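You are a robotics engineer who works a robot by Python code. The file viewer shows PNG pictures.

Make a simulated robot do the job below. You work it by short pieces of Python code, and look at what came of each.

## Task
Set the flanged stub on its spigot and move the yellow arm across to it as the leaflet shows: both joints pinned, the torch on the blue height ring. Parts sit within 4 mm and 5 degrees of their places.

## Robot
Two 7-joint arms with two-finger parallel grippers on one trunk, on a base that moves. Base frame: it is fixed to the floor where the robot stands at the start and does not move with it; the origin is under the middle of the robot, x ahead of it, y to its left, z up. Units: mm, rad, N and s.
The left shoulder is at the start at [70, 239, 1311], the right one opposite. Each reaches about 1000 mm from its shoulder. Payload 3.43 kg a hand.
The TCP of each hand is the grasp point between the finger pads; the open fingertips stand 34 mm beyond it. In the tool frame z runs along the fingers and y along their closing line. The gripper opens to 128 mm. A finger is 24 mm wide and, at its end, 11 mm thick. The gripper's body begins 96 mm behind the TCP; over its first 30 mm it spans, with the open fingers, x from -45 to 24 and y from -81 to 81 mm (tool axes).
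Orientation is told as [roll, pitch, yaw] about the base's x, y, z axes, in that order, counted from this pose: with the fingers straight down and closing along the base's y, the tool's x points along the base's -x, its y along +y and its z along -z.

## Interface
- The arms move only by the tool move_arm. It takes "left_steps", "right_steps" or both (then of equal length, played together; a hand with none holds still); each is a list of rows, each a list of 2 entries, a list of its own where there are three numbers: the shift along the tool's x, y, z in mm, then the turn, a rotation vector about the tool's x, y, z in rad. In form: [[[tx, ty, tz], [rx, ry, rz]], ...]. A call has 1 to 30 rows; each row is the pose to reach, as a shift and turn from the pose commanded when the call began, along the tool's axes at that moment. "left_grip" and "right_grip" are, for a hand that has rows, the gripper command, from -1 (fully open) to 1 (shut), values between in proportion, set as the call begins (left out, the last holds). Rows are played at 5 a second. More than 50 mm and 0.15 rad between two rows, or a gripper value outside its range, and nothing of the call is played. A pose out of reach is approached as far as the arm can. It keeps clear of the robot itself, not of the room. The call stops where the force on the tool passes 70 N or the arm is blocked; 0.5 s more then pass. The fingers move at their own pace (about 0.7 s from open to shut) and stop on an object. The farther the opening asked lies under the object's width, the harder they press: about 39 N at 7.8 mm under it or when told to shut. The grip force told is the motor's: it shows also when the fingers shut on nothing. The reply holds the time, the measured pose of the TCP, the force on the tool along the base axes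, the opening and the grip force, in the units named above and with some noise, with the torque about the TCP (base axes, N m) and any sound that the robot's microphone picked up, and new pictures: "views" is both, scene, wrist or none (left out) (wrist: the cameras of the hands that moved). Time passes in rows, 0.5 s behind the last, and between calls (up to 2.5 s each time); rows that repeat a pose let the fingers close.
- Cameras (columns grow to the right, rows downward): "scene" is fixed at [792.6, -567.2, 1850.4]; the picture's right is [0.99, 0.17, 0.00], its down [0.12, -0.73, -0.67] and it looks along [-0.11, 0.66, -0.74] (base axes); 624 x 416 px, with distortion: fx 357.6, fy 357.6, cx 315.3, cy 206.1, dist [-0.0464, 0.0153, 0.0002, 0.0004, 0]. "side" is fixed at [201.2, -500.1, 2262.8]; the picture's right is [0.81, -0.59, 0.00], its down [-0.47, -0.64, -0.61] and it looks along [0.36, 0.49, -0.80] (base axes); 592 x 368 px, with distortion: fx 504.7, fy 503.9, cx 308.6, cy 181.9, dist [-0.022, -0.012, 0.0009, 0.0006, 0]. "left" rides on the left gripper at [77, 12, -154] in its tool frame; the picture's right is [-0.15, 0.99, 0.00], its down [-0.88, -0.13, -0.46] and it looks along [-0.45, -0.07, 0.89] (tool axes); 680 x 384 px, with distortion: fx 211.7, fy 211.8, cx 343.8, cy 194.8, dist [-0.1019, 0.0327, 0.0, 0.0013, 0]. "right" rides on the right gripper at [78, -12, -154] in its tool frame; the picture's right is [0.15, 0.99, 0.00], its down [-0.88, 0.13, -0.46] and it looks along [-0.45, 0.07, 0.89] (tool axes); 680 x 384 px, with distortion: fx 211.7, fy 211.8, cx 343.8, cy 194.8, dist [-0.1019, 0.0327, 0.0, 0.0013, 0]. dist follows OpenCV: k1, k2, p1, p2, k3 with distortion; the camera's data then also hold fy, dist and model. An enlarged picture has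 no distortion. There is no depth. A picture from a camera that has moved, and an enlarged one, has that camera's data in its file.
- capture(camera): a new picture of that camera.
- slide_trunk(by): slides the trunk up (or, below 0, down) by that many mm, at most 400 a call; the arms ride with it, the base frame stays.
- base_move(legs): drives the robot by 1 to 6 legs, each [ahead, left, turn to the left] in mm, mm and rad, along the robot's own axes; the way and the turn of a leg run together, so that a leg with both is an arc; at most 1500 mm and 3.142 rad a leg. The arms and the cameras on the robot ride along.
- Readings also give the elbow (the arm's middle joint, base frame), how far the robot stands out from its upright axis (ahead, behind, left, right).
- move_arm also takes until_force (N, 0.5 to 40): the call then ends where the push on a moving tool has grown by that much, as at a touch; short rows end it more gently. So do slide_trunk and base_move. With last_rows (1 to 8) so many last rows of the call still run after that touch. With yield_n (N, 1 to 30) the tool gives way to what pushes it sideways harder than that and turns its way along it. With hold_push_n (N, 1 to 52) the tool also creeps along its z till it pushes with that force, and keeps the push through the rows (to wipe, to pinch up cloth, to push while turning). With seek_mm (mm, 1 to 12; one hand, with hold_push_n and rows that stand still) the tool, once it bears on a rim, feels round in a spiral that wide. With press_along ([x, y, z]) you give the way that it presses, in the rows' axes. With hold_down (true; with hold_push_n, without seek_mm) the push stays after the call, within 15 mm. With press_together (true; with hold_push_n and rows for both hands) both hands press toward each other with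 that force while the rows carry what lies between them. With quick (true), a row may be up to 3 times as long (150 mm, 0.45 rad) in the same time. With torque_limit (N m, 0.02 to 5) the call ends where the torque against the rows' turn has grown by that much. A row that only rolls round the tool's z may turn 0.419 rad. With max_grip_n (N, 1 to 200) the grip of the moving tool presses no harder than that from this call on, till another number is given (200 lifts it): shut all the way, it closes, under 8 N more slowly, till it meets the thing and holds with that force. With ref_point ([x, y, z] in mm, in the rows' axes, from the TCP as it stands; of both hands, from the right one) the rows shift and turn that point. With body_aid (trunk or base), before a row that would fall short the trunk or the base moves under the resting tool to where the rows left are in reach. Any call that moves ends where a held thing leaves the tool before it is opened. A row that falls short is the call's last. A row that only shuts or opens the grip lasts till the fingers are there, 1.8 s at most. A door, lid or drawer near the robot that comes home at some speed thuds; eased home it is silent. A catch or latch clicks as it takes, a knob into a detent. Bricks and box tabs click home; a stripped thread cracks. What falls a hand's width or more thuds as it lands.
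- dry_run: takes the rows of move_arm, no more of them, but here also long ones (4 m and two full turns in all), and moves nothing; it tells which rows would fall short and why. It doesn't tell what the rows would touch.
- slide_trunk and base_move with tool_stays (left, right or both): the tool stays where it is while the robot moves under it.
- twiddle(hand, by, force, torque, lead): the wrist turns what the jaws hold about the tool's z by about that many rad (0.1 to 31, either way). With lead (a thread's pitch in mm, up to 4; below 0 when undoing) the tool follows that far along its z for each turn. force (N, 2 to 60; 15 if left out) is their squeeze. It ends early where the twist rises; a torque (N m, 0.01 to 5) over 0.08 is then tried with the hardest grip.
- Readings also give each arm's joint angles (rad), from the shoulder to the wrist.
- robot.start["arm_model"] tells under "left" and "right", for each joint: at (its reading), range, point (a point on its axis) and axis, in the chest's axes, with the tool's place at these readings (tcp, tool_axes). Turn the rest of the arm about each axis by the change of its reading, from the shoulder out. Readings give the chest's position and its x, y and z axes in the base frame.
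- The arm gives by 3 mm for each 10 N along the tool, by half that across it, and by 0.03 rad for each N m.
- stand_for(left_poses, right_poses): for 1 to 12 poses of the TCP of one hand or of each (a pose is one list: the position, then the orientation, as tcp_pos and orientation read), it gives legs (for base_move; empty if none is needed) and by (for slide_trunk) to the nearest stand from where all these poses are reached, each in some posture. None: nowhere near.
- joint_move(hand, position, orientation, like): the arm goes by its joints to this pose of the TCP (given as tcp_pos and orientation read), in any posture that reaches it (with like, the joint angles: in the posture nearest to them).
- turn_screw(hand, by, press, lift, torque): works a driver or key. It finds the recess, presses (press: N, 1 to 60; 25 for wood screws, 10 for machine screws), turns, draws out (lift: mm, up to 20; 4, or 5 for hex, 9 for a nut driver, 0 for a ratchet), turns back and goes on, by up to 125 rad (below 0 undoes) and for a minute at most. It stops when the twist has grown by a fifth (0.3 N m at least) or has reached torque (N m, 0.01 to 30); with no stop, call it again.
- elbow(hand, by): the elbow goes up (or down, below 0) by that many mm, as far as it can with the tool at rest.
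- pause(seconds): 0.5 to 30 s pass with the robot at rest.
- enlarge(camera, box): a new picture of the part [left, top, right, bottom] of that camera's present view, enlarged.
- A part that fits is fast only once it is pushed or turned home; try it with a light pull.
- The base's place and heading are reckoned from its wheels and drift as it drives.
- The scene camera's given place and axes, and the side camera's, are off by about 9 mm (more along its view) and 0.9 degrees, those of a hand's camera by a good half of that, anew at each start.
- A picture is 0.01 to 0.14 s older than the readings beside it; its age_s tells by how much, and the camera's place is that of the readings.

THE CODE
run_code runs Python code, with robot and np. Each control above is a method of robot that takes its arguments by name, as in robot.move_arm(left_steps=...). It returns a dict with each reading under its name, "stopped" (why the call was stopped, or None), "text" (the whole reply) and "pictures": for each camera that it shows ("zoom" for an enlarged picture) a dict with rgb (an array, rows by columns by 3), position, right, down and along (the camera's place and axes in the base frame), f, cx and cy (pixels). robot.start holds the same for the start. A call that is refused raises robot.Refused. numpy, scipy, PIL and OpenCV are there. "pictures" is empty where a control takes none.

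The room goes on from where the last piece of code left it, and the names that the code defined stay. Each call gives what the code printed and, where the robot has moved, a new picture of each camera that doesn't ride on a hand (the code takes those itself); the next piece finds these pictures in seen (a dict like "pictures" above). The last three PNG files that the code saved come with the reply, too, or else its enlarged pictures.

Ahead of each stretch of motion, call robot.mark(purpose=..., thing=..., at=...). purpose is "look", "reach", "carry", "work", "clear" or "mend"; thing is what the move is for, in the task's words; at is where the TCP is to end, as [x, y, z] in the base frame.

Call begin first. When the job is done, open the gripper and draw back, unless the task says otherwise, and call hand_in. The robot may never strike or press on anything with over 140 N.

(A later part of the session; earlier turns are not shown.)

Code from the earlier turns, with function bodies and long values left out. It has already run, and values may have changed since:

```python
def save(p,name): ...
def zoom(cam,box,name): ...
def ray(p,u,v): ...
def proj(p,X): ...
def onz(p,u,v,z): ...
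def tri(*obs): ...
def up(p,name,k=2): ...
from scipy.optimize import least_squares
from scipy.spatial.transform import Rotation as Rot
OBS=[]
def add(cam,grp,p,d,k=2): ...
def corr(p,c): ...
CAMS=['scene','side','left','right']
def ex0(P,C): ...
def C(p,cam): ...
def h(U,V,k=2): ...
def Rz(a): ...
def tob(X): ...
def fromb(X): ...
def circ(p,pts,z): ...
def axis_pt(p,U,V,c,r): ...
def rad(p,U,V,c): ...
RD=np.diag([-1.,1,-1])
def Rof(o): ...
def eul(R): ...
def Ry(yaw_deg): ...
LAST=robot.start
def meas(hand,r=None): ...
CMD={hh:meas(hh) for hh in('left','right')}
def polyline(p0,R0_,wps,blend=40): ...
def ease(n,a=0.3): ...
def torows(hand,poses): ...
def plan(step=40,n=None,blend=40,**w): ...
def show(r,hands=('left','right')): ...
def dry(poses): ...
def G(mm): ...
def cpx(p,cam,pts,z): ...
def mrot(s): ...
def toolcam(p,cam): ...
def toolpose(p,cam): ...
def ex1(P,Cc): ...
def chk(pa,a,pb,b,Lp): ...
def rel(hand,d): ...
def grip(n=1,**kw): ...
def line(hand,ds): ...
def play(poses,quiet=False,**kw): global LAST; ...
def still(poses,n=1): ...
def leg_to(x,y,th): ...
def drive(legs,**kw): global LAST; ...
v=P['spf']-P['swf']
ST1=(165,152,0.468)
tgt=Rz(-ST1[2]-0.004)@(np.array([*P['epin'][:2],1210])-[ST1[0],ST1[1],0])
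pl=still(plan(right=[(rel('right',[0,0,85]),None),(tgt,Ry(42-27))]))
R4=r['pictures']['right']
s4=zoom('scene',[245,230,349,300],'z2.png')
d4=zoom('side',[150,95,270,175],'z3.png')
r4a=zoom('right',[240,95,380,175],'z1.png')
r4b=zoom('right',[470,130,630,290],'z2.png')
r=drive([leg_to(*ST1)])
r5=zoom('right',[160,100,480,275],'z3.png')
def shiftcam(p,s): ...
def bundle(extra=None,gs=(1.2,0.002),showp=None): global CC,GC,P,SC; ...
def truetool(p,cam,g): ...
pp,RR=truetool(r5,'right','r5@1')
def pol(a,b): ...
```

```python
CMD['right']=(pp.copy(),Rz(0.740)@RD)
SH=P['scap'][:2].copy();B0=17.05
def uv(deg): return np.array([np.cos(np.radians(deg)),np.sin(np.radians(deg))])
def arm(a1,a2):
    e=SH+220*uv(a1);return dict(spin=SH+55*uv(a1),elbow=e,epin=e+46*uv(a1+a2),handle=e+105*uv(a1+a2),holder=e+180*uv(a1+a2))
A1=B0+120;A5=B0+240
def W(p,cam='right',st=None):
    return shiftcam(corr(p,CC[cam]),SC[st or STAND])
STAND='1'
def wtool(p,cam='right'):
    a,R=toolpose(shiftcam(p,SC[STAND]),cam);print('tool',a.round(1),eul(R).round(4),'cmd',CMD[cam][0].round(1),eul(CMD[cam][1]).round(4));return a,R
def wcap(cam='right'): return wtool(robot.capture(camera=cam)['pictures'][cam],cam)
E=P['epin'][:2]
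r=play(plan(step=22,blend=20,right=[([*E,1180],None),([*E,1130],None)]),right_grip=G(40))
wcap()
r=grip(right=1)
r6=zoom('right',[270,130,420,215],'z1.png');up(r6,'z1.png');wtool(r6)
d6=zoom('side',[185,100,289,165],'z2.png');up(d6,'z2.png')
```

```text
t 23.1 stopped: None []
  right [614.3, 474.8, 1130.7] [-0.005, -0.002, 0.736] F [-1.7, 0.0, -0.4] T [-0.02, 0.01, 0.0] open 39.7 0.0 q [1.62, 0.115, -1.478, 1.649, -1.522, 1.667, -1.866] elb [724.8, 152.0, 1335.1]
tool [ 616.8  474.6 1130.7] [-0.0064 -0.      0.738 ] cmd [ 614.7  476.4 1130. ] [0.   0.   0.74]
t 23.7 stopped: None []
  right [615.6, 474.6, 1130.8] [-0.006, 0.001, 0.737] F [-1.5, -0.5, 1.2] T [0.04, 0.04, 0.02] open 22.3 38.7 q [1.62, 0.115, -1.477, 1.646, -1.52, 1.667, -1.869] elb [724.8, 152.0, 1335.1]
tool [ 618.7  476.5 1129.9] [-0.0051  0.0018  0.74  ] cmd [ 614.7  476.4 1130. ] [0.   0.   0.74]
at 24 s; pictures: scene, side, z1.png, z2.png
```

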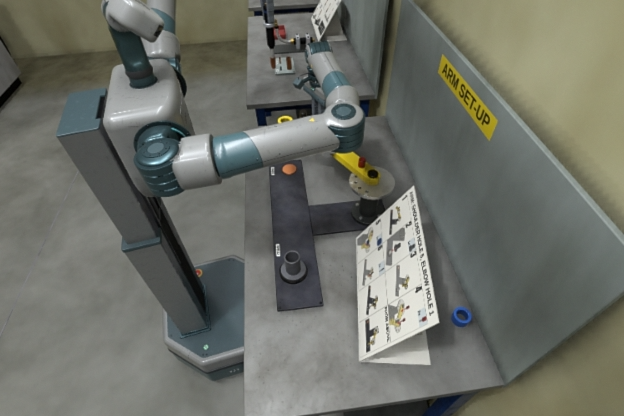

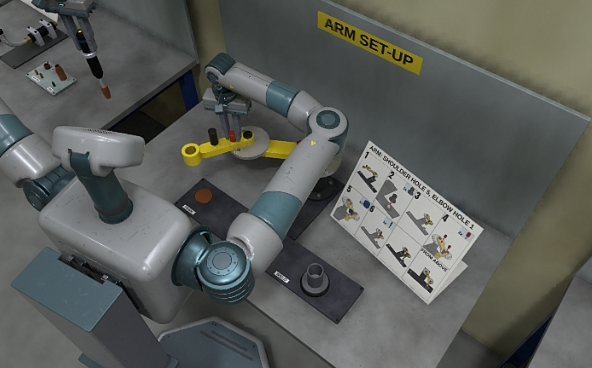

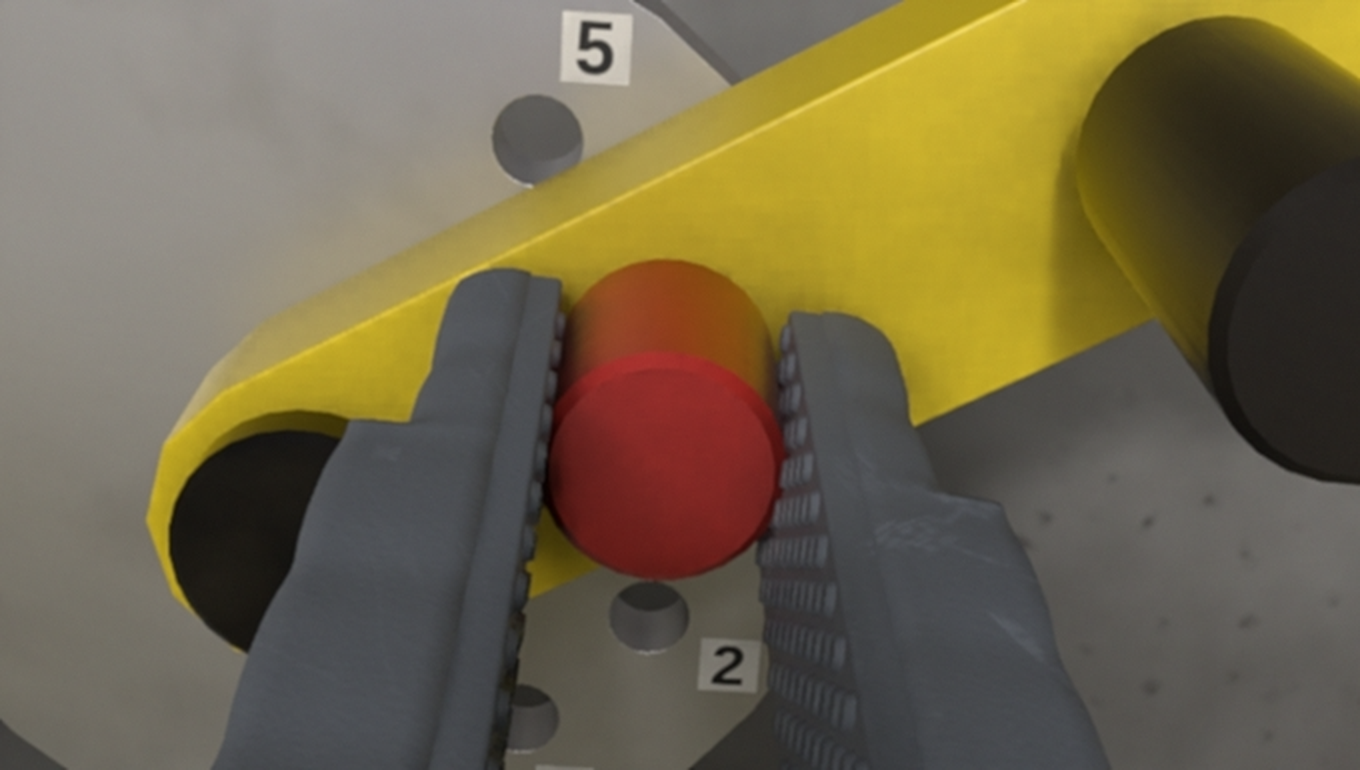

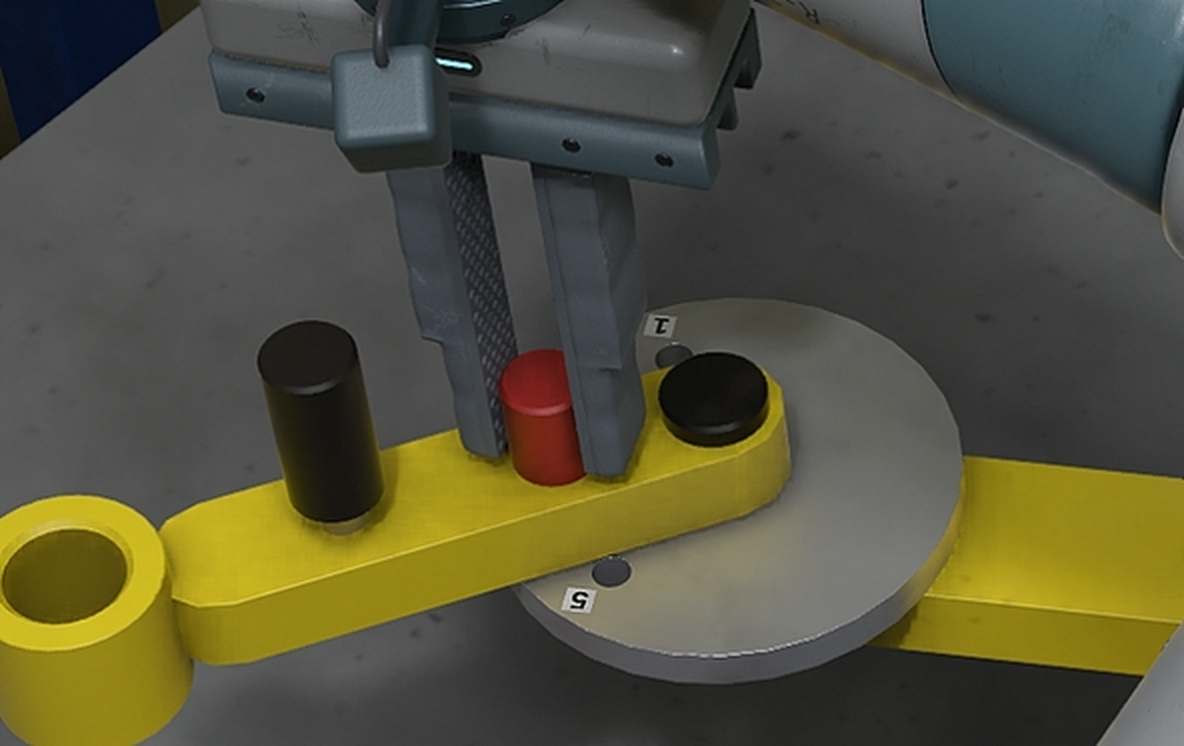

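```python
def TC(p,cam='right'): return corr(toolcam(p,cam),CC[cam])
for z in(12,14,16): print(z,circ(TC(r6),[(549,470),(660,368),(775,472),(660,578)],z),circ(TC(r6),[(580,302),(668,260),(750,302),(772,350)],z+27))
robot.mark(purpose='carry',thing='elbow pin',at=[*P['sh4'][:2],1064])
H4=SH+55*uv(A1+90)
pl=plan(step=30,blend=18,right=[(rel('right',[0,0,70]),None),([*H4,1185],None),([*H4,1122],None)])
r=play(pl)
r7=zoom('right',[270,115,420,200],'z1.png');up(r7,'z1.png');wtool(r7)
s7=zoom('scene',[310,140,414,209],'z2.png');up(s7,'z2.png')
d7=zoom('side',[262,125,366,190],'z3.png');up(d7,'z3.png')
```

```text
12 (array([ 0.6, -0.1]), np.float64(10.9), 0.08) (array([2. , 0.1]), np.float64(11.5), 0.09)
14 (array([-0.2,  0. ]), np.float64(11.0), 0.08) (array([1.2, 0.2]), np.float64(11.6), 0.09)
16 (array([-1.1,  0.2]), np.float64(11.1), 0.08) (array([0.5, 0.3]), np.float64(11.7), 0.09)
t 28.0 stopped: None []
  right [783.3, 274.9, 1124.4] [-0.008, -0.001, 0.737] F [0.0, -0.4, -0.2] T [0.0, -0.02, 0.02] open 22.3 39.1 q [1.637, 0.639, -1.52, 1.784, -1.508, 1.649, -2.257] elb [763.4, -64.4, 1332.8]
tool [ 786.4  274.8 1123.2] [-6.900e-03 -1.000e-04  7.406e-01] cmd [ 783.2  276.1 1122. ] [0.   0.   0.74]
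at 28 s; pictures: scene, side, z1.png, z2.png, z3.png
```

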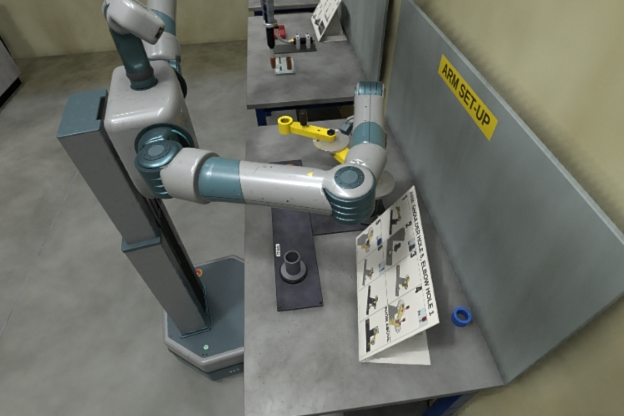

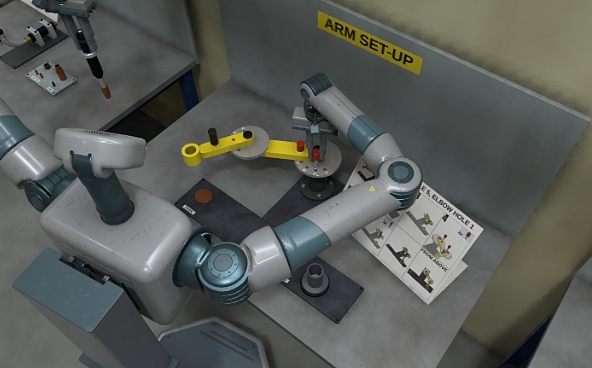

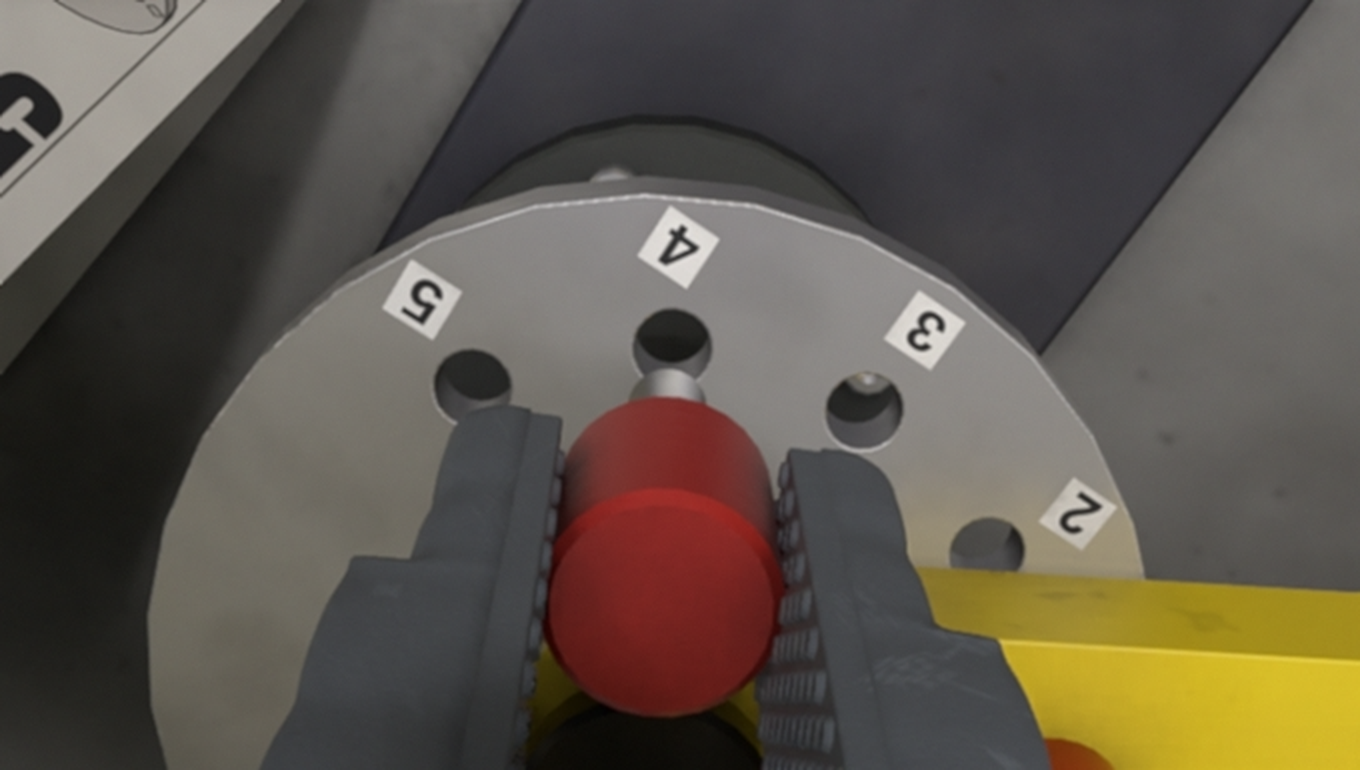

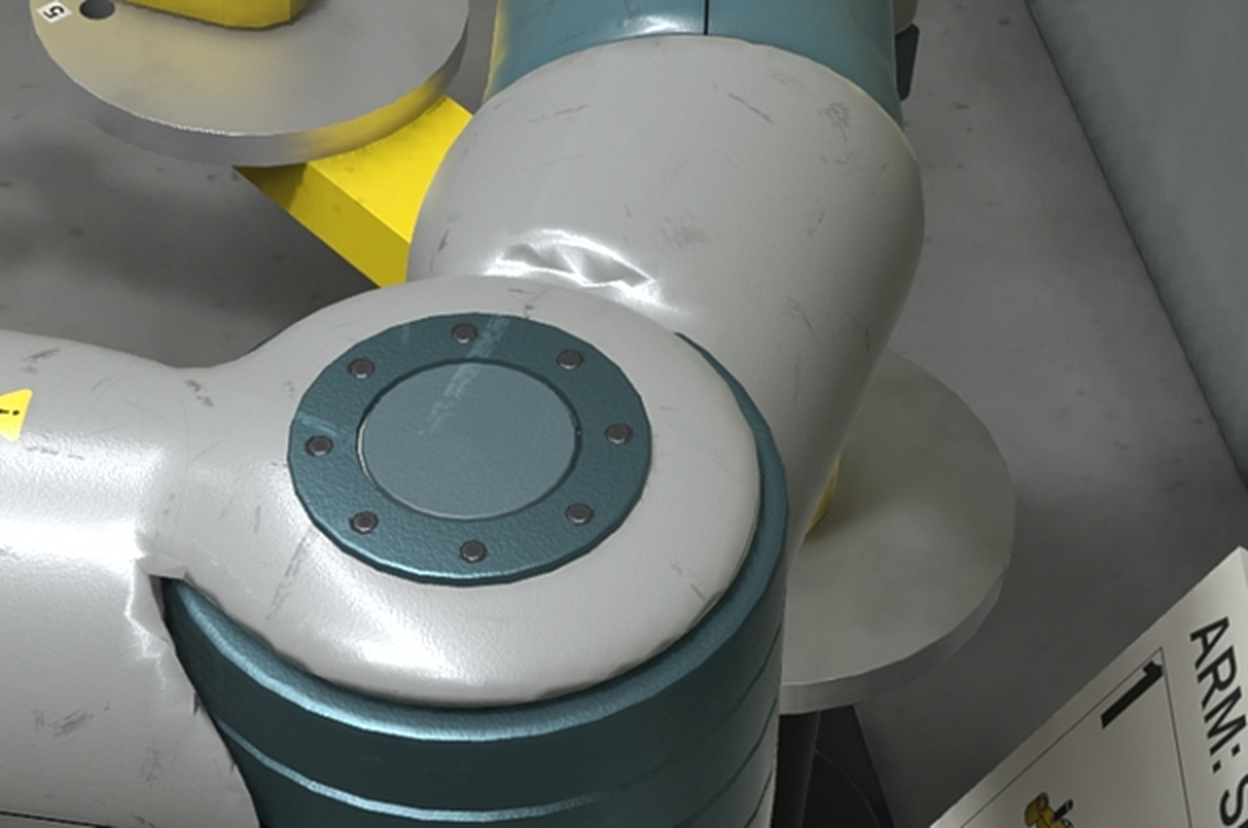

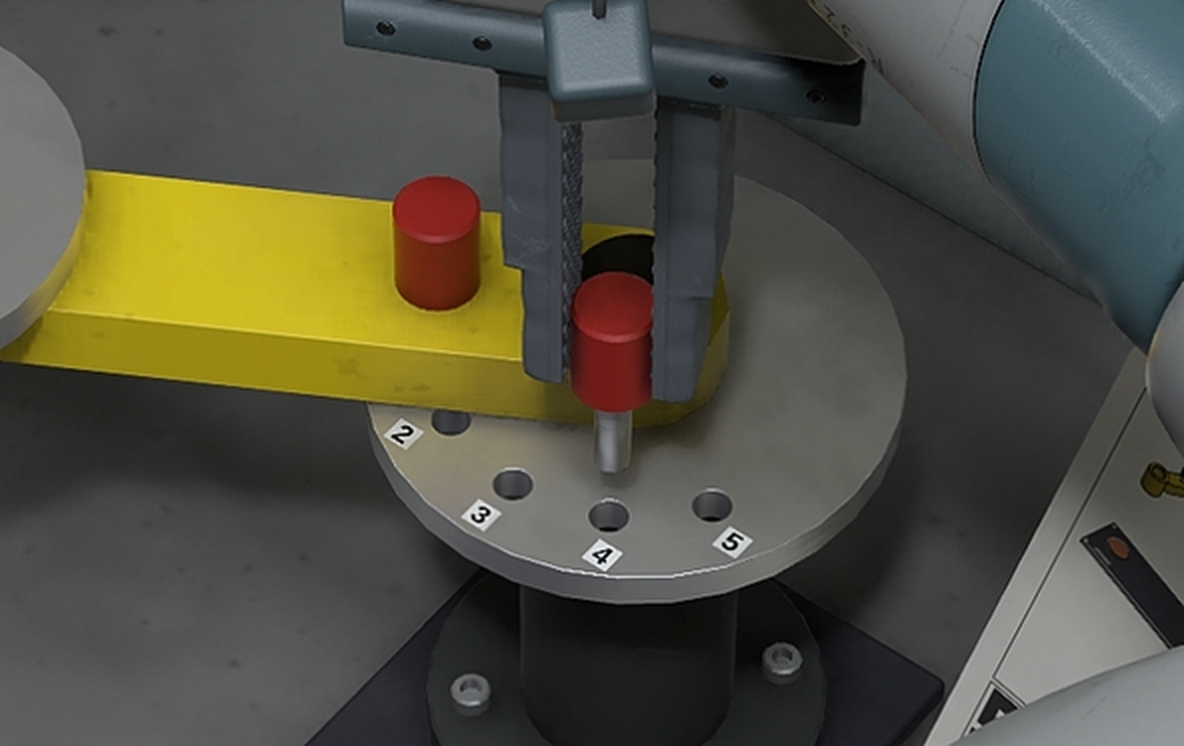

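```python
def pnp(obs,cam='right',sr=0.0015):
    p0=obs[0][0];a0,R0_=toolpose(shiftcam(p0,SC[STAND]),cam)
    def f(x):
        R=Rot.from_rotvec(x[3:]).as_matrix()@R0_;a=a0+x[:3];r=[]
        for p,L in obs:
            for X,px in L:
                X=P[X] if isinstance(X,str) else np.array(X,float)
                r+=list((proj(TC(p,cam),R.T@(X-a))[0]-h(*px))/0.7)
        return np.r_[r,x[:3]/[3,3,1.2],x[3:]/[sr,sr,0.004]]
    s=least_squares(f,np.zeros(6));R=Rot.from_rotvec(s.x[3:]).as_matrix()@R0_;a=a0+s.x[:3]
    print('pnp tool',a.round(2),eul(R).round(4),'d',s.x[:3].round(1),'maxres',round(0.7*abs(s.fun[:-6]).max(),1),'cmd',CMD[cam][0].round(1))
    return a,R
a,R=pnp([(r6,[('eh5',(537,140)),('el5',(596,48)),('eh2',(650,617)),('el2',(729,666)),('epin',(662,473))])])
a,R=pnp([(r7,[('sh5',(472,387)),('sh4',(672,347)),('sh3',(864,411)),('sl5',(422,299)),('sl4',(678,247)),('sl3',(925,330)),('sl2',(1078,514))])])
for z in (70,74,78): print(z,circ(TC(r7),[(631,395),(648,374),(668,368),(692,378),(704,398)],z),(a+R@[0.7,0.1,z]).round(1))
print(H4,P['sh4'])
q=C(d7,'side');print('lateral',rad(q,595,445,P['sh4']),rad(q,632,445,P['sh4']),rad(q,608.5,516,P['sh4']),'tip z',axis_pt(q,612,474,P['sh4'],4),'head',axis_pt(q,612,411,P['sh4'],11.7),'top',onz(q,*h(613,304),a[2]-13.6))
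```

```text
pnp tool [ 615.43  476.7  1129.91] [-0.0078 -0.001   0.74  ] d [-3.3  0.2  0. ] maxres 2.3 cmd [ 783.2  276.1 1122. ]
pnp tool [ 784.41  276.65 1122.51] [-0.007  -0.      0.7421] d [-2.   1.9 -0.7] maxres 0.6 cmd [ 783.2  276.1 1122. ]
70 (array([2.8, 0.2]), np.float64(4.6), 0.04) [ 784.2  275.9 1052.5]
74 (array([1.6, 0.4]), np.float64(4.7), 0.04) [ 784.2  275.9 1048.5]
78 (array([0.3, 0.6]), np.float64(4.8), 0.04) [ 784.2  275.9 1044.5]
[783.15905022 276.10803846] [ 783.1193671   276.12474045 1021.64656399]
lateral 3.9 -6.1 -0.1 tip z 1044.5 head 1080.9 top [ 784.13941637  277.14830025 1108.91204372]
at 28 s; pictures: none, as the robot has not moved
```

```python
def down(hand,dxy,depths,R=None):
    R=CMD[hand][1] if R is None else R
    return {hand:[(rel(hand,[*dxy,-z]),R) for z in depths]}
r=play(down('right',[-0.8,0],[5,10,15,20,24,28,33,38,43,48,53,57,59.5],Rof([0.005,0,0.74])),until_force=7)
wcap()
d8=zoom('side',[262,125,366,190],'z3.png');up(d8,'z3.png')
```

```text
t 31.0 stopped: None []
  right [782.7, 273.1, 1065.4] [0.0, -0.004, 0.737] F [-0.5, 0.7, 0.8] T [0.0, 0.07, 0.0] open 22.2 38.4 q [1.548, 0.648, -1.55, 1.798, -1.593, 1.576, -2.255] elb [761.5, -69.1, 1299.9]
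tool [ 786.3  273.6 1063. ] [ 0.001  -0.0033  0.7392] cmd [ 782.4  276.1 1062.5] [0.005 0.    0.74 ]
at 31 s; pictures: scene, side, z3.png
```

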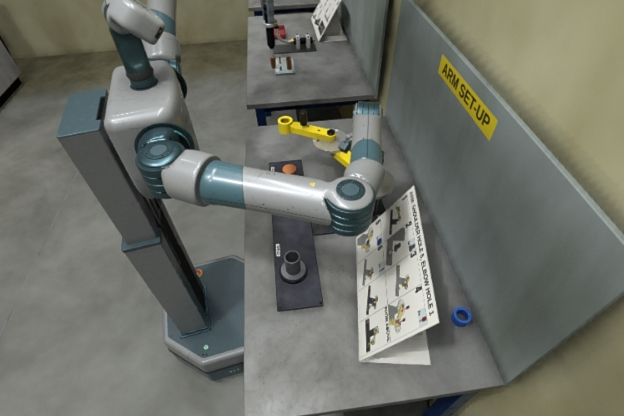

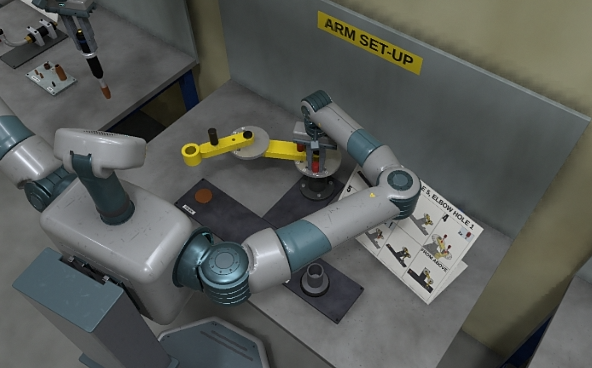

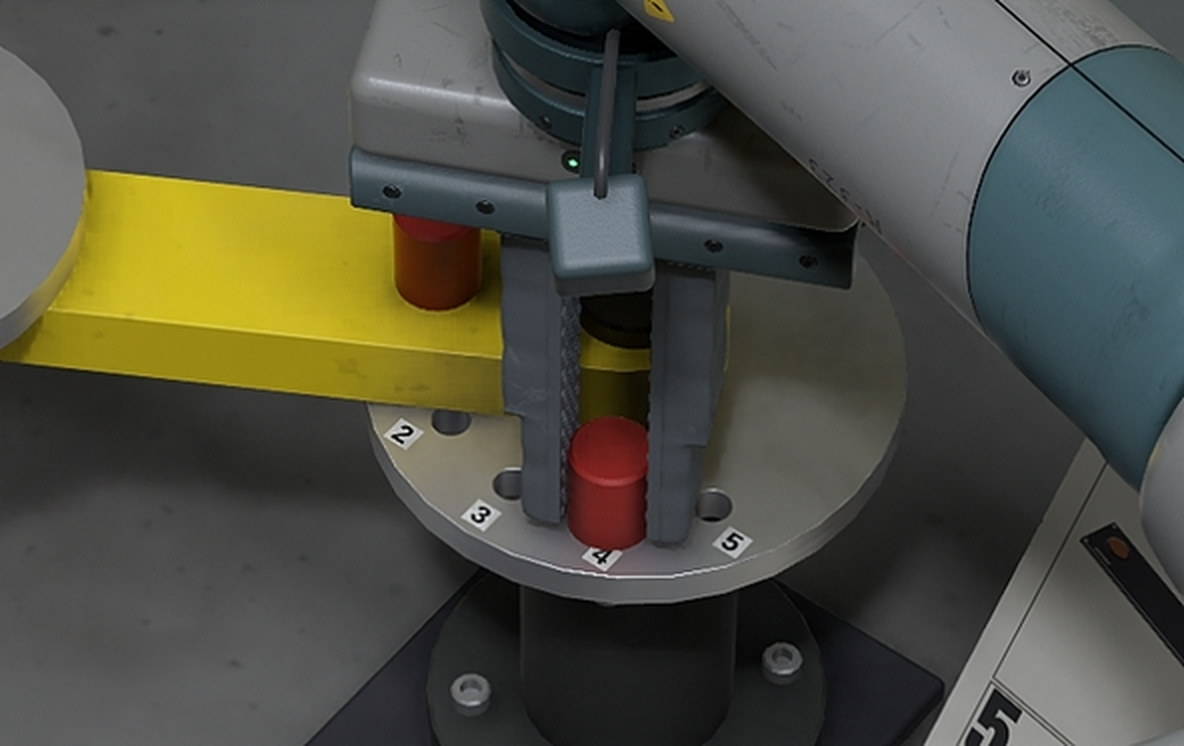

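```python
def RY(deg): return Rz(0.74)@Rot.from_rotvec([0.005,0,0]).as_matrix()@Rz(np.radians(deg)-0.74)@RD
CMD['right']=(np.array([783.5,276.2,1063.]),CMD['right'][1]);PARK1=CMD['right']
Hn=arm(A1,30)['handle'];print(Hn,P['handle'])
robot.mark(purpose='reach',thing="yellow arm's handle",at=[*Hn,1146])
pl=still(plan(step=38,blend=22,right=[(rel('right',[0,0,70]),None),([*(Hn+[60,-57]),1212],None),([*Hn,1212],None),([*Hn,1146],None)]))
r=play(pl,right_grip=G(52))
r9=zoom('right',[250,100,450,230],'z1.png');up(r9,'z1.png');wtool(r9)
def arc(hand,conf,z,yaw0,n):
    out=[]
    for u in ease(n):
        a1,a2=conf(u);b1,b2=conf(0)
        out.append((np.array([*arm(a1,a2)['handle'],z]),RY(yaw0+a1+a2-b1-b2)))
    return out
sw=arc('right',lambda u:(A1,30-75*u),1146,np.degrees(0.74),16);dry({'right':sw})
```

```text
[557.27572586 489.79495297] [ 557.2495795   489.85936201 1150.115993  ]
t 35.4 stopped: None []
  right [556.4, 488.2, 1145.5] [0.0, -0.003, 0.737] F [0.1, 0.7, 0.4] T [0.03, 0.03, -0.01] open 52.4 0.1 q [1.7, 0.038, -1.518, 1.698, -1.442, 1.609, -1.738] elb [710.2, 180.8, 1366.1]
tool [ 558.8  487.4 1144.1] [-2.600e-03 -6.000e-04  7.401e-01] cmd [ 557.3  489.8 1146. ] [0.005 0.    0.74 ]
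every row is in reach
at 35 s; pictures: scene, side, z1.png
```

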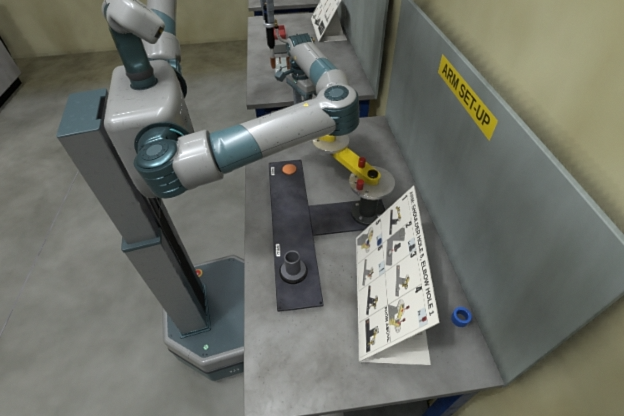

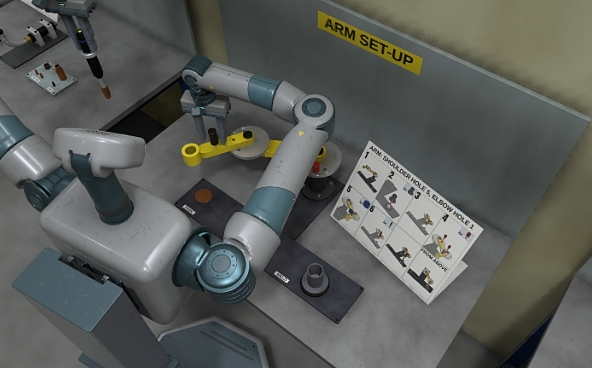

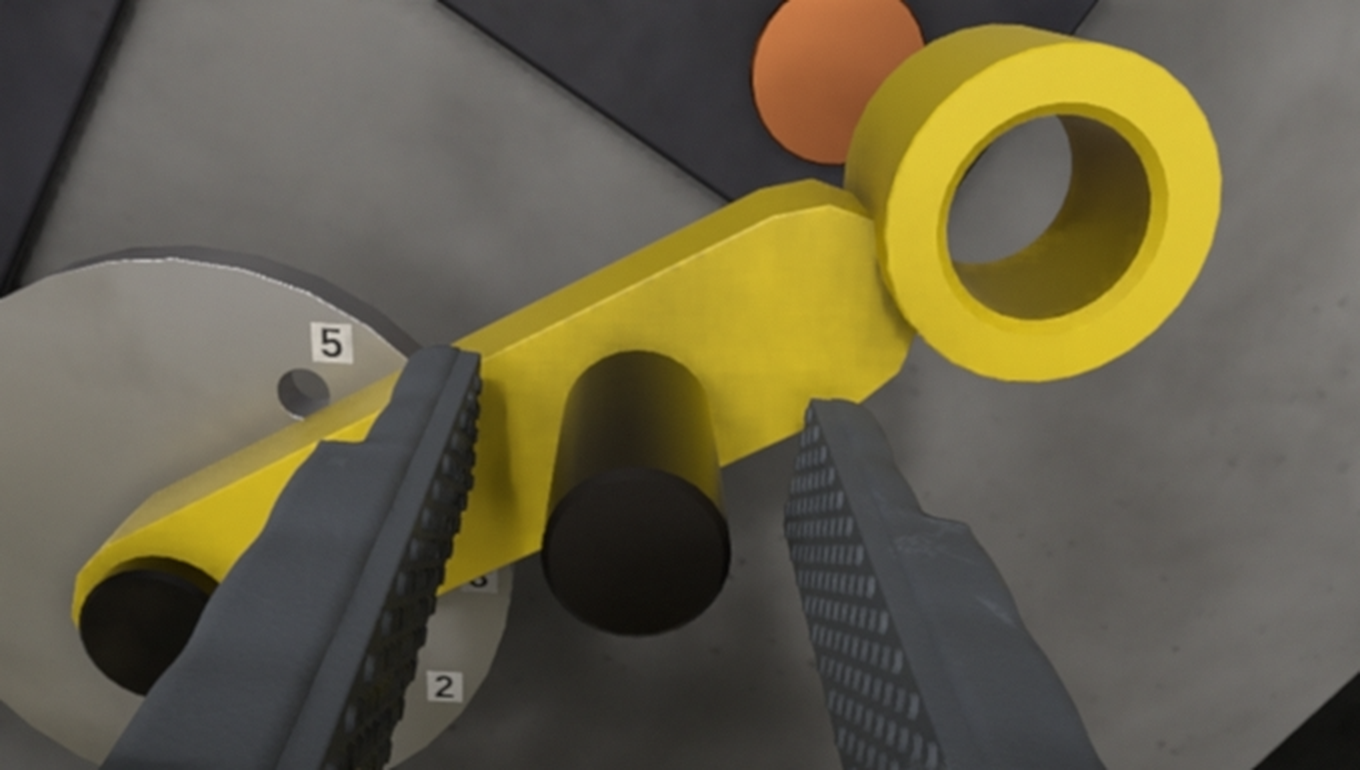

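```python
print(circ(TC(r9),[(542,550),(637,468),(731,552),(637,635)],-4))
r=grip(right=G(21))
robot.mark(purpose='work',thing='yellow arm (elbow)',at=sw[-1][0].tolist())
r=play({'right':sw})
r10=zoom('right',[170,100,470,270],'z1.png');up(r10,'z1.png');wtool(r10)
d10=zoom('side',[190,95,294,165],'z3.png');up(d10,'z3.png')
```

```text
(array([-1.7,  0. ]), np.float64(12.9), 0.07)
t 36.2 stopped: None []
  right [556.5, 488.1, 1145.3] [0.0, -0.003, 0.738] F [0.1, 1.1, 0.7] T [0.06, 0.02, 0.01] open 25.4 19.7 q [1.7, 0.038, -1.518, 1.698, -1.442, 1.609, -1.738] elb [710.2, 180.8, 1366.1]
t 39.9 stopped: None []
  right [653.9, 570.6, 1145.0] [-0.001, 0.003, -0.576] F [-2.3, 4.1, -0.4] T [0.0, 0.22, 0.01] open 25.4 20.4 q [1.714, -0.087, -1.581, 1.18, -1.431, 1.597, -0.824] elb [675.2, 227.6, 1370.2]
tool [ 657.6  569.1 1144.5] [ 3.000e-04  2.900e-03 -5.729e-01] cmd [ 655.8  571.2 1146. ] [ 0.0013  0.0048 -0.569 ]
at 40 s; pictures: scene, side, z1.png, z3.png
```

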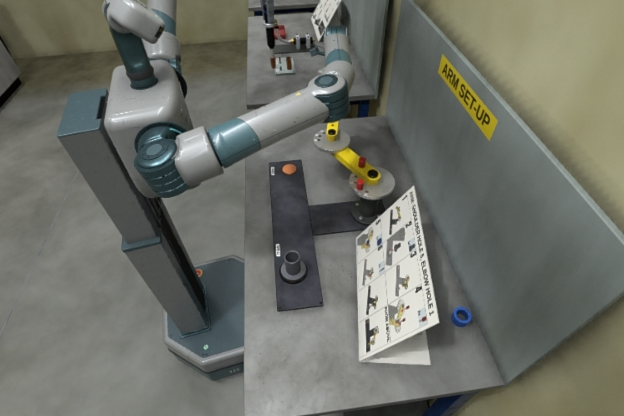

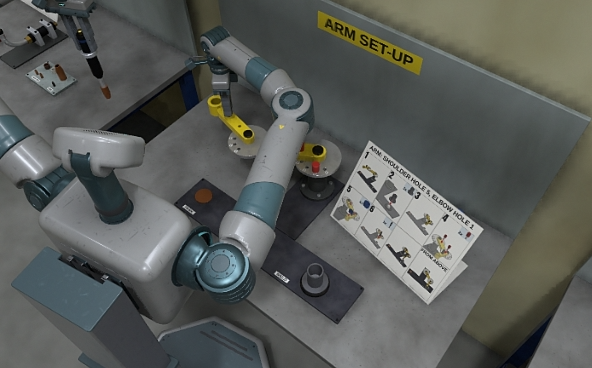

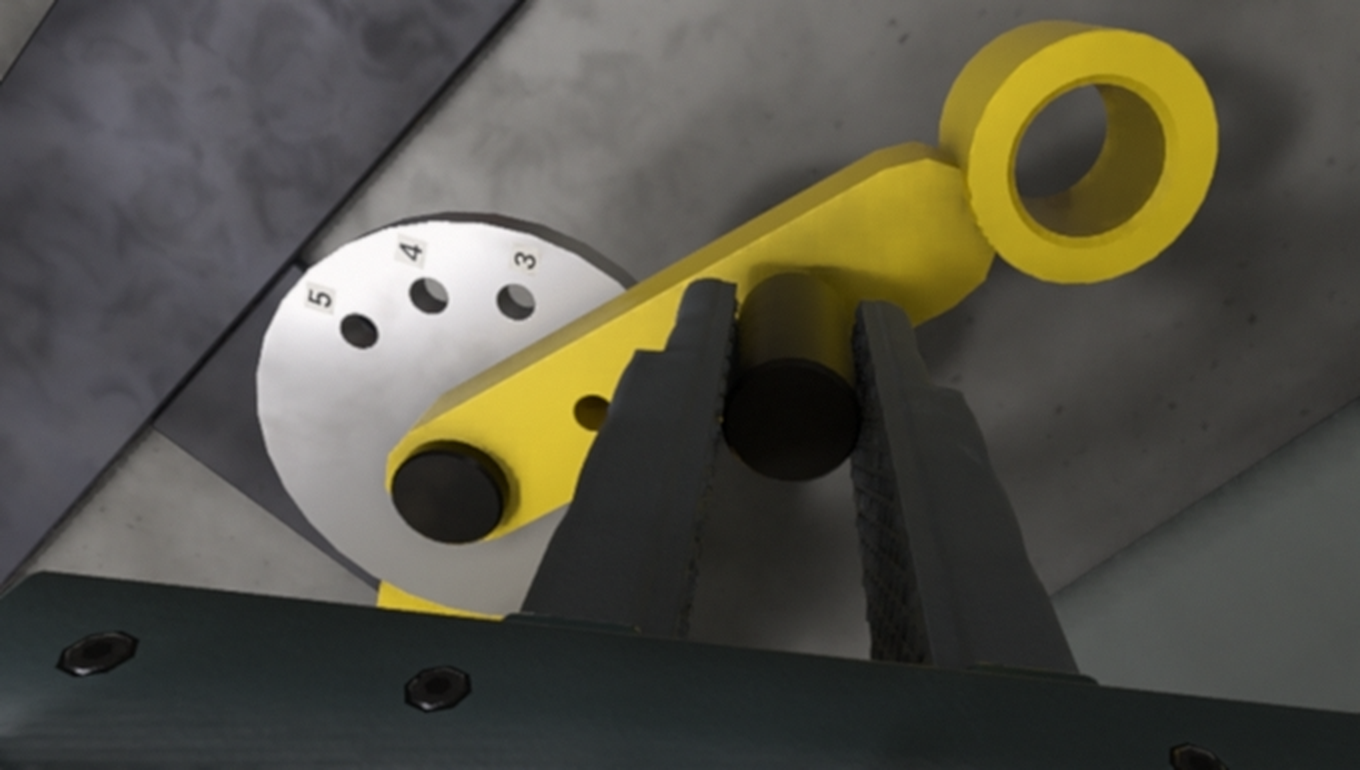

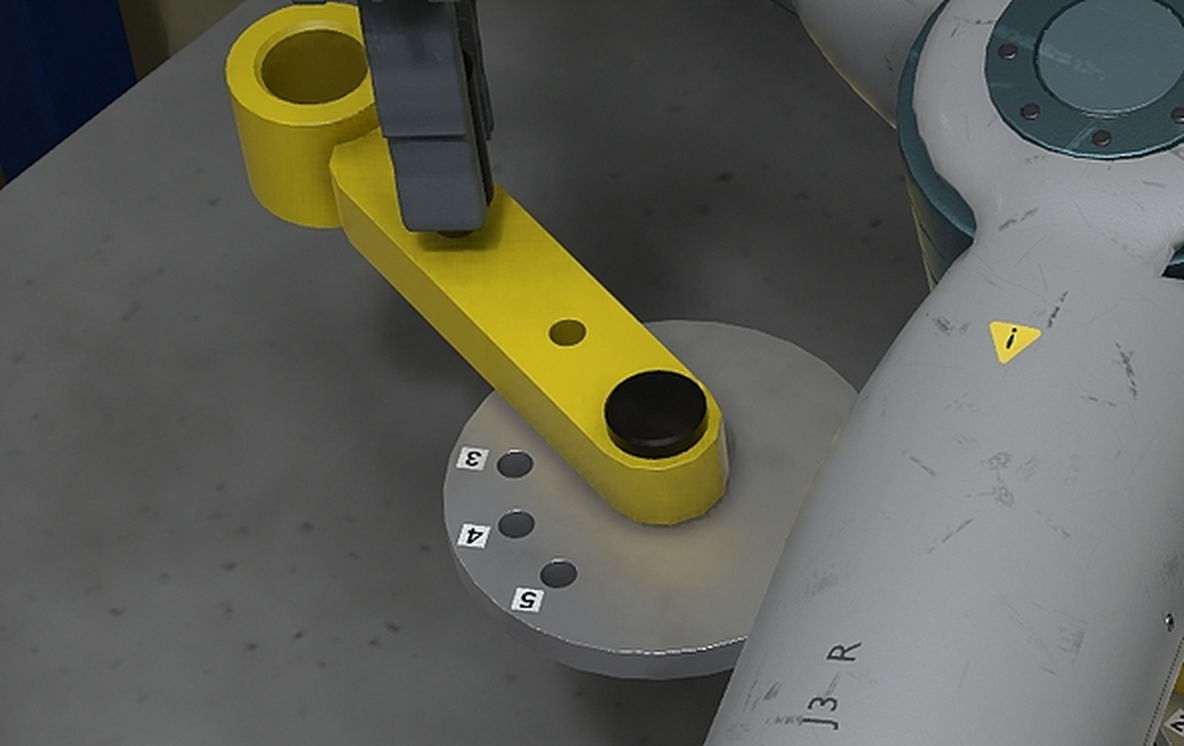

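```python
q=C(d10,'side');ec=onz(q,*h(655,408),1092.7);eh=onz(q,*h(567,332),1087.5);print(ec,eh,circ(q,[(226,68),(262,16),(262,117),(312,126),(365,112)],1097.5),[onz(q,*h(*a),1060.9).round(1) for a in[(515,464),(516,524),(558,574)]],arm(A1,-45))
robot.mark(purpose='reach',thing='elbow pin',at=PARK1[0].tolist())
Y0=np.degrees(0.74)
pl=still(plan(step=36,blend=22,right=[(rel('right',[0,0,66]),None),([*PARK1[0][:2],1140],RY(Y0)),(PARK1[0],None)]))
print(len(pl['right']),[p.round().tolist() for p,R in pl['right']])
r=play(pl,right_grip=G(46))
r11=zoom('right',[270,115,420,200],'z1.png');up(r11,'z1.png');wtool(r11)
d11=zoom('side',[190,90,300,165],'z3.png');up(d11,'z3.png')
```

```text
[ 662.68546601  469.72091759 1092.7       ] [ 659.0204235   515.18331919 1087.5       ] (array([649.7, 648.3]), np.float64(27.7), 0.05) [array([ 629.5,  501. , 1060.9]), array([ 617.8,  480.3, 1060.9]), array([ 618.1,  456.4, 1060.9])] {'spin': array([780.37667144, 353.84000337]), 'elbow': array([659.60515592, 466.26438257]), 'epin': array([657.95966157, 512.23494215]), 'handle': array([655.84913621, 571.19718162]), 'holder': array([653.16626499, 646.14918094])}
23 [[656.0, 571.0, 1146.0], [656.0, 571.0, 1149.0], [656.0, 571.0, 1157.0], [656.0, 571.0, 1170.0], [656.0, 571.0, 1188.0], [658.0, 567.0, 1205.0], [665.0, 550.0, 1207.0], [676.0, 524.0, 1201.0], [688.0, 498.0, 1194.0], [699.0, 472.0, 1188.0], [710.0, 446.0, 1181.0], [721.0, 420.0, 1175.0], [733.0, 393.0, 1169.0], [744.0, 367.0, 1162.0], [755.0, 341.0, 1156.0], [767.0, 315.0, 1149.0], [778.0, 290.0, 1143.0], [783.0, 277.0, 1128.0], [784.0, 276.0, 1105.0], [784.0, 276.0, 1087.0], [784.0, 276.0, 1074.0], [784.0, 276.0, 1066.0], [784.0, 276.0, 1063.0]]
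t 45.6 stopped: None []
  right [782.2, 274.3, 1063.6] [-0.001, -0.005, 0.737] F [0.6, -0.5, 0.3] T [0.03, 0.01, 0.03] open 45.6 0.0 q [1.546, 0.648, -1.553, 1.799, -1.597, 1.573, -2.253] elb [763.8, -68.8, 1296.8]
tool [ 785.1  273.  1063. ] [-0.0022 -0.0038  0.7406] cmd [ 783.5  276.2 1063. ] [0.005 0.    0.74 ]
at 46 s; pictures: scene, side, z1.png, z3.png
```

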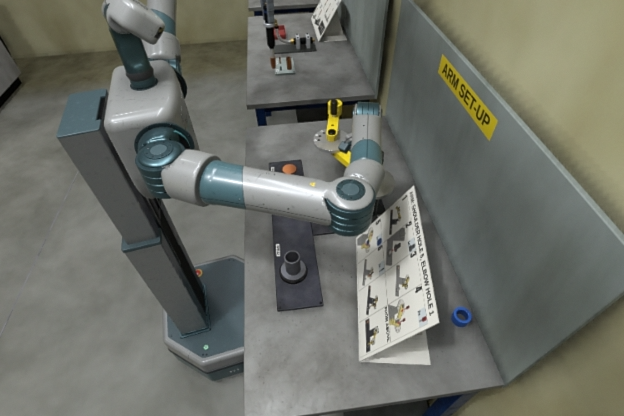

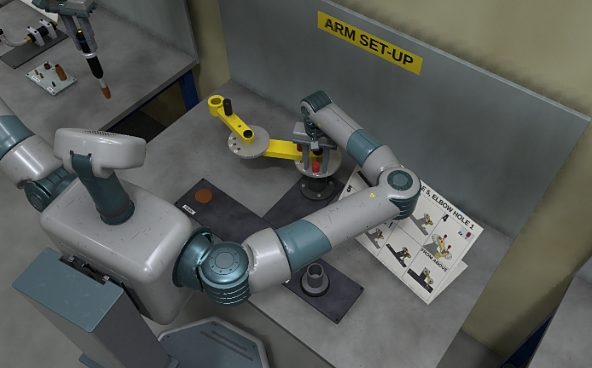

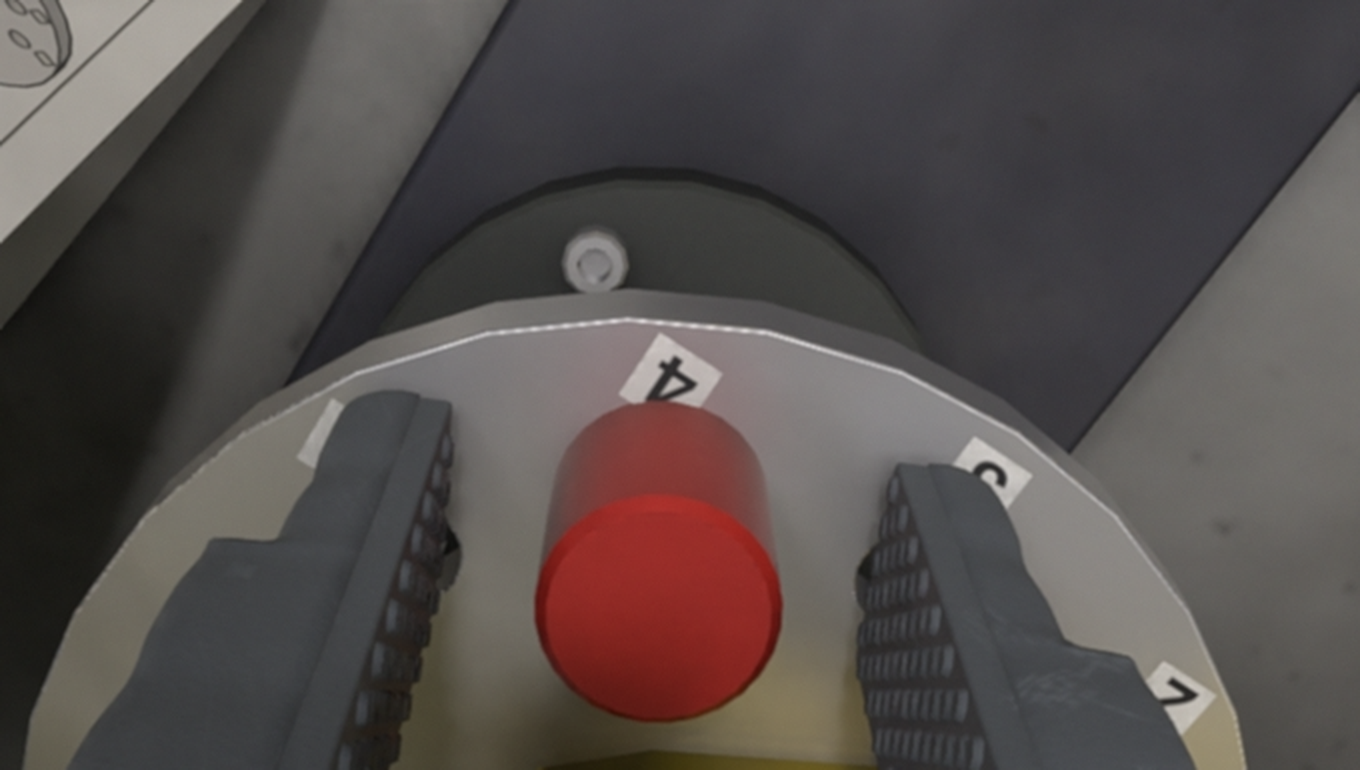

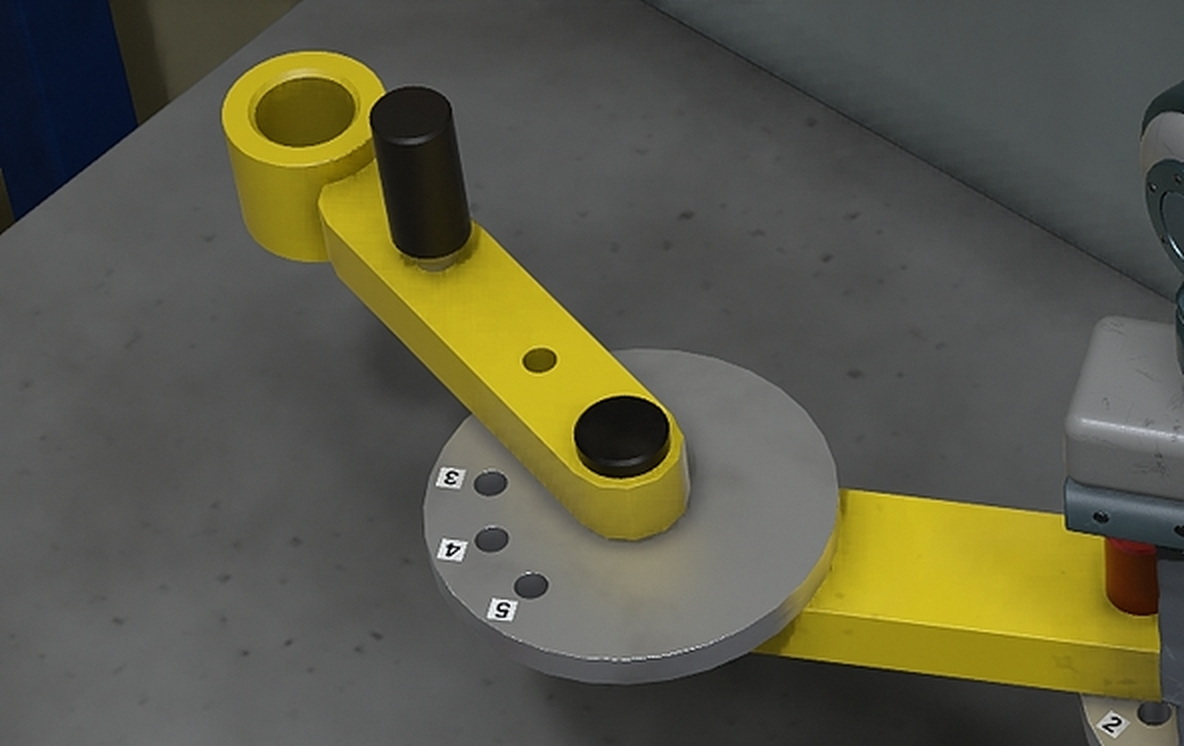

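```python
def ang(v): return np.degrees(np.arctan2(v[1],v[0]))%360
def fitarm(obs,x0):
    Z=dict(elbow=1092.7,epin=1087.5,handle=1150.1,holder=1097.3,spin=1048.7,h3=1060.9,h4=1060.9,h5=1060.9,h2=1060.9,l3=1060.9,l4=1060.9,l5=1060.9,l2=1060.9)
    def pts(x):
        A=arm(*x)
        for k in(2,3,4,5): A['h%d'%k]=A['elbow']+46*uv(x[0]+30*(k-3));A['l%d'%k]=A['elbow']+59*uv(x[0]+30*(k-3))
        return {n:np.array([*A[n],Z[n]]) for n in Z}
    def f(x):
        A=pts(x);return np.concatenate([proj(q,A[n])[0]-h(*px) for q,d in obs for n,px in d.items()])
    s=least_squares(f,x0);print('shoulder',round(s.x[0]-A1,2),'elbow',round(s.x[1],2),'maxres',abs(s.fun).max().round(1));return s.x,pts(s.x)
AQ,AP=fitarm([(C(d11,'side'),dict(elbow=(622,430),epin=(540,360),handle=(411,113),holder=(303,108),h3=(490,483),h4=(492,539),h5=(531,586),l3=(450,478),l4=(452,550),l5=(502,610)))],[A1,-45]);print(AP['epin'])
r=grip(right=1)
robot.mark(purpose='carry',thing='elbow pin',at=[*AP['epin'][:2],1139])
r=play(plan(step=32,blend=18,right=[(rel('right',[0,0,100]),None),([*AP['epin'][:2],1196],None),([*AP['epin'][:2],1182],None)]))
r12=zoom('right',[270,110,420,200],'z1.png');up(r12,'z1.png');wtool(r12)
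s12=zoom('scene',[280,85,384,154],'z2.png');up(s12,'z2.png')
d12=zoom('side',[190,90,300,165],'z3.png');up(d12,'z3.png')
```

```text
shoulder -1.09 elbow -41.79 maxres 1.1
[ 659.13819476  515.17678125 1087.5       ]
t 46.7 stopped: None []
  right [782.4, 274.5, 1063.4] [-0.002, -0.003, 0.738] F [0.4, 0.2, -0.7] T [0.01, -0.01, 0.04] open 22.3 39.1 q [1.546, 0.644, -1.553, 1.796, -1.595, 1.576, -2.255] elb [765.6, -65.3, 1301.2]
t 50.8 stopped: None []
  right [658.7, 511.5, 1180.7] [0.001, -0.003, 0.737] F [0.4, 0.1, -0.5] T [-0.01, -0.04, 0.02] open 22.3 38.6 q [1.726, 0.052, -1.489, 1.393, -1.438, 1.679, -2.053] elb [709.9, 177.5, 1377.4]
tool [ 660.4  512.2 1181.5] [ 0.001  -0.0035  0.7422] cmd [ 659.1  515.2 1182. ] [0.005 0.    0.74 ]
at 51 s; pictures: scene, side, z1.png, z2.png, z3.png
```

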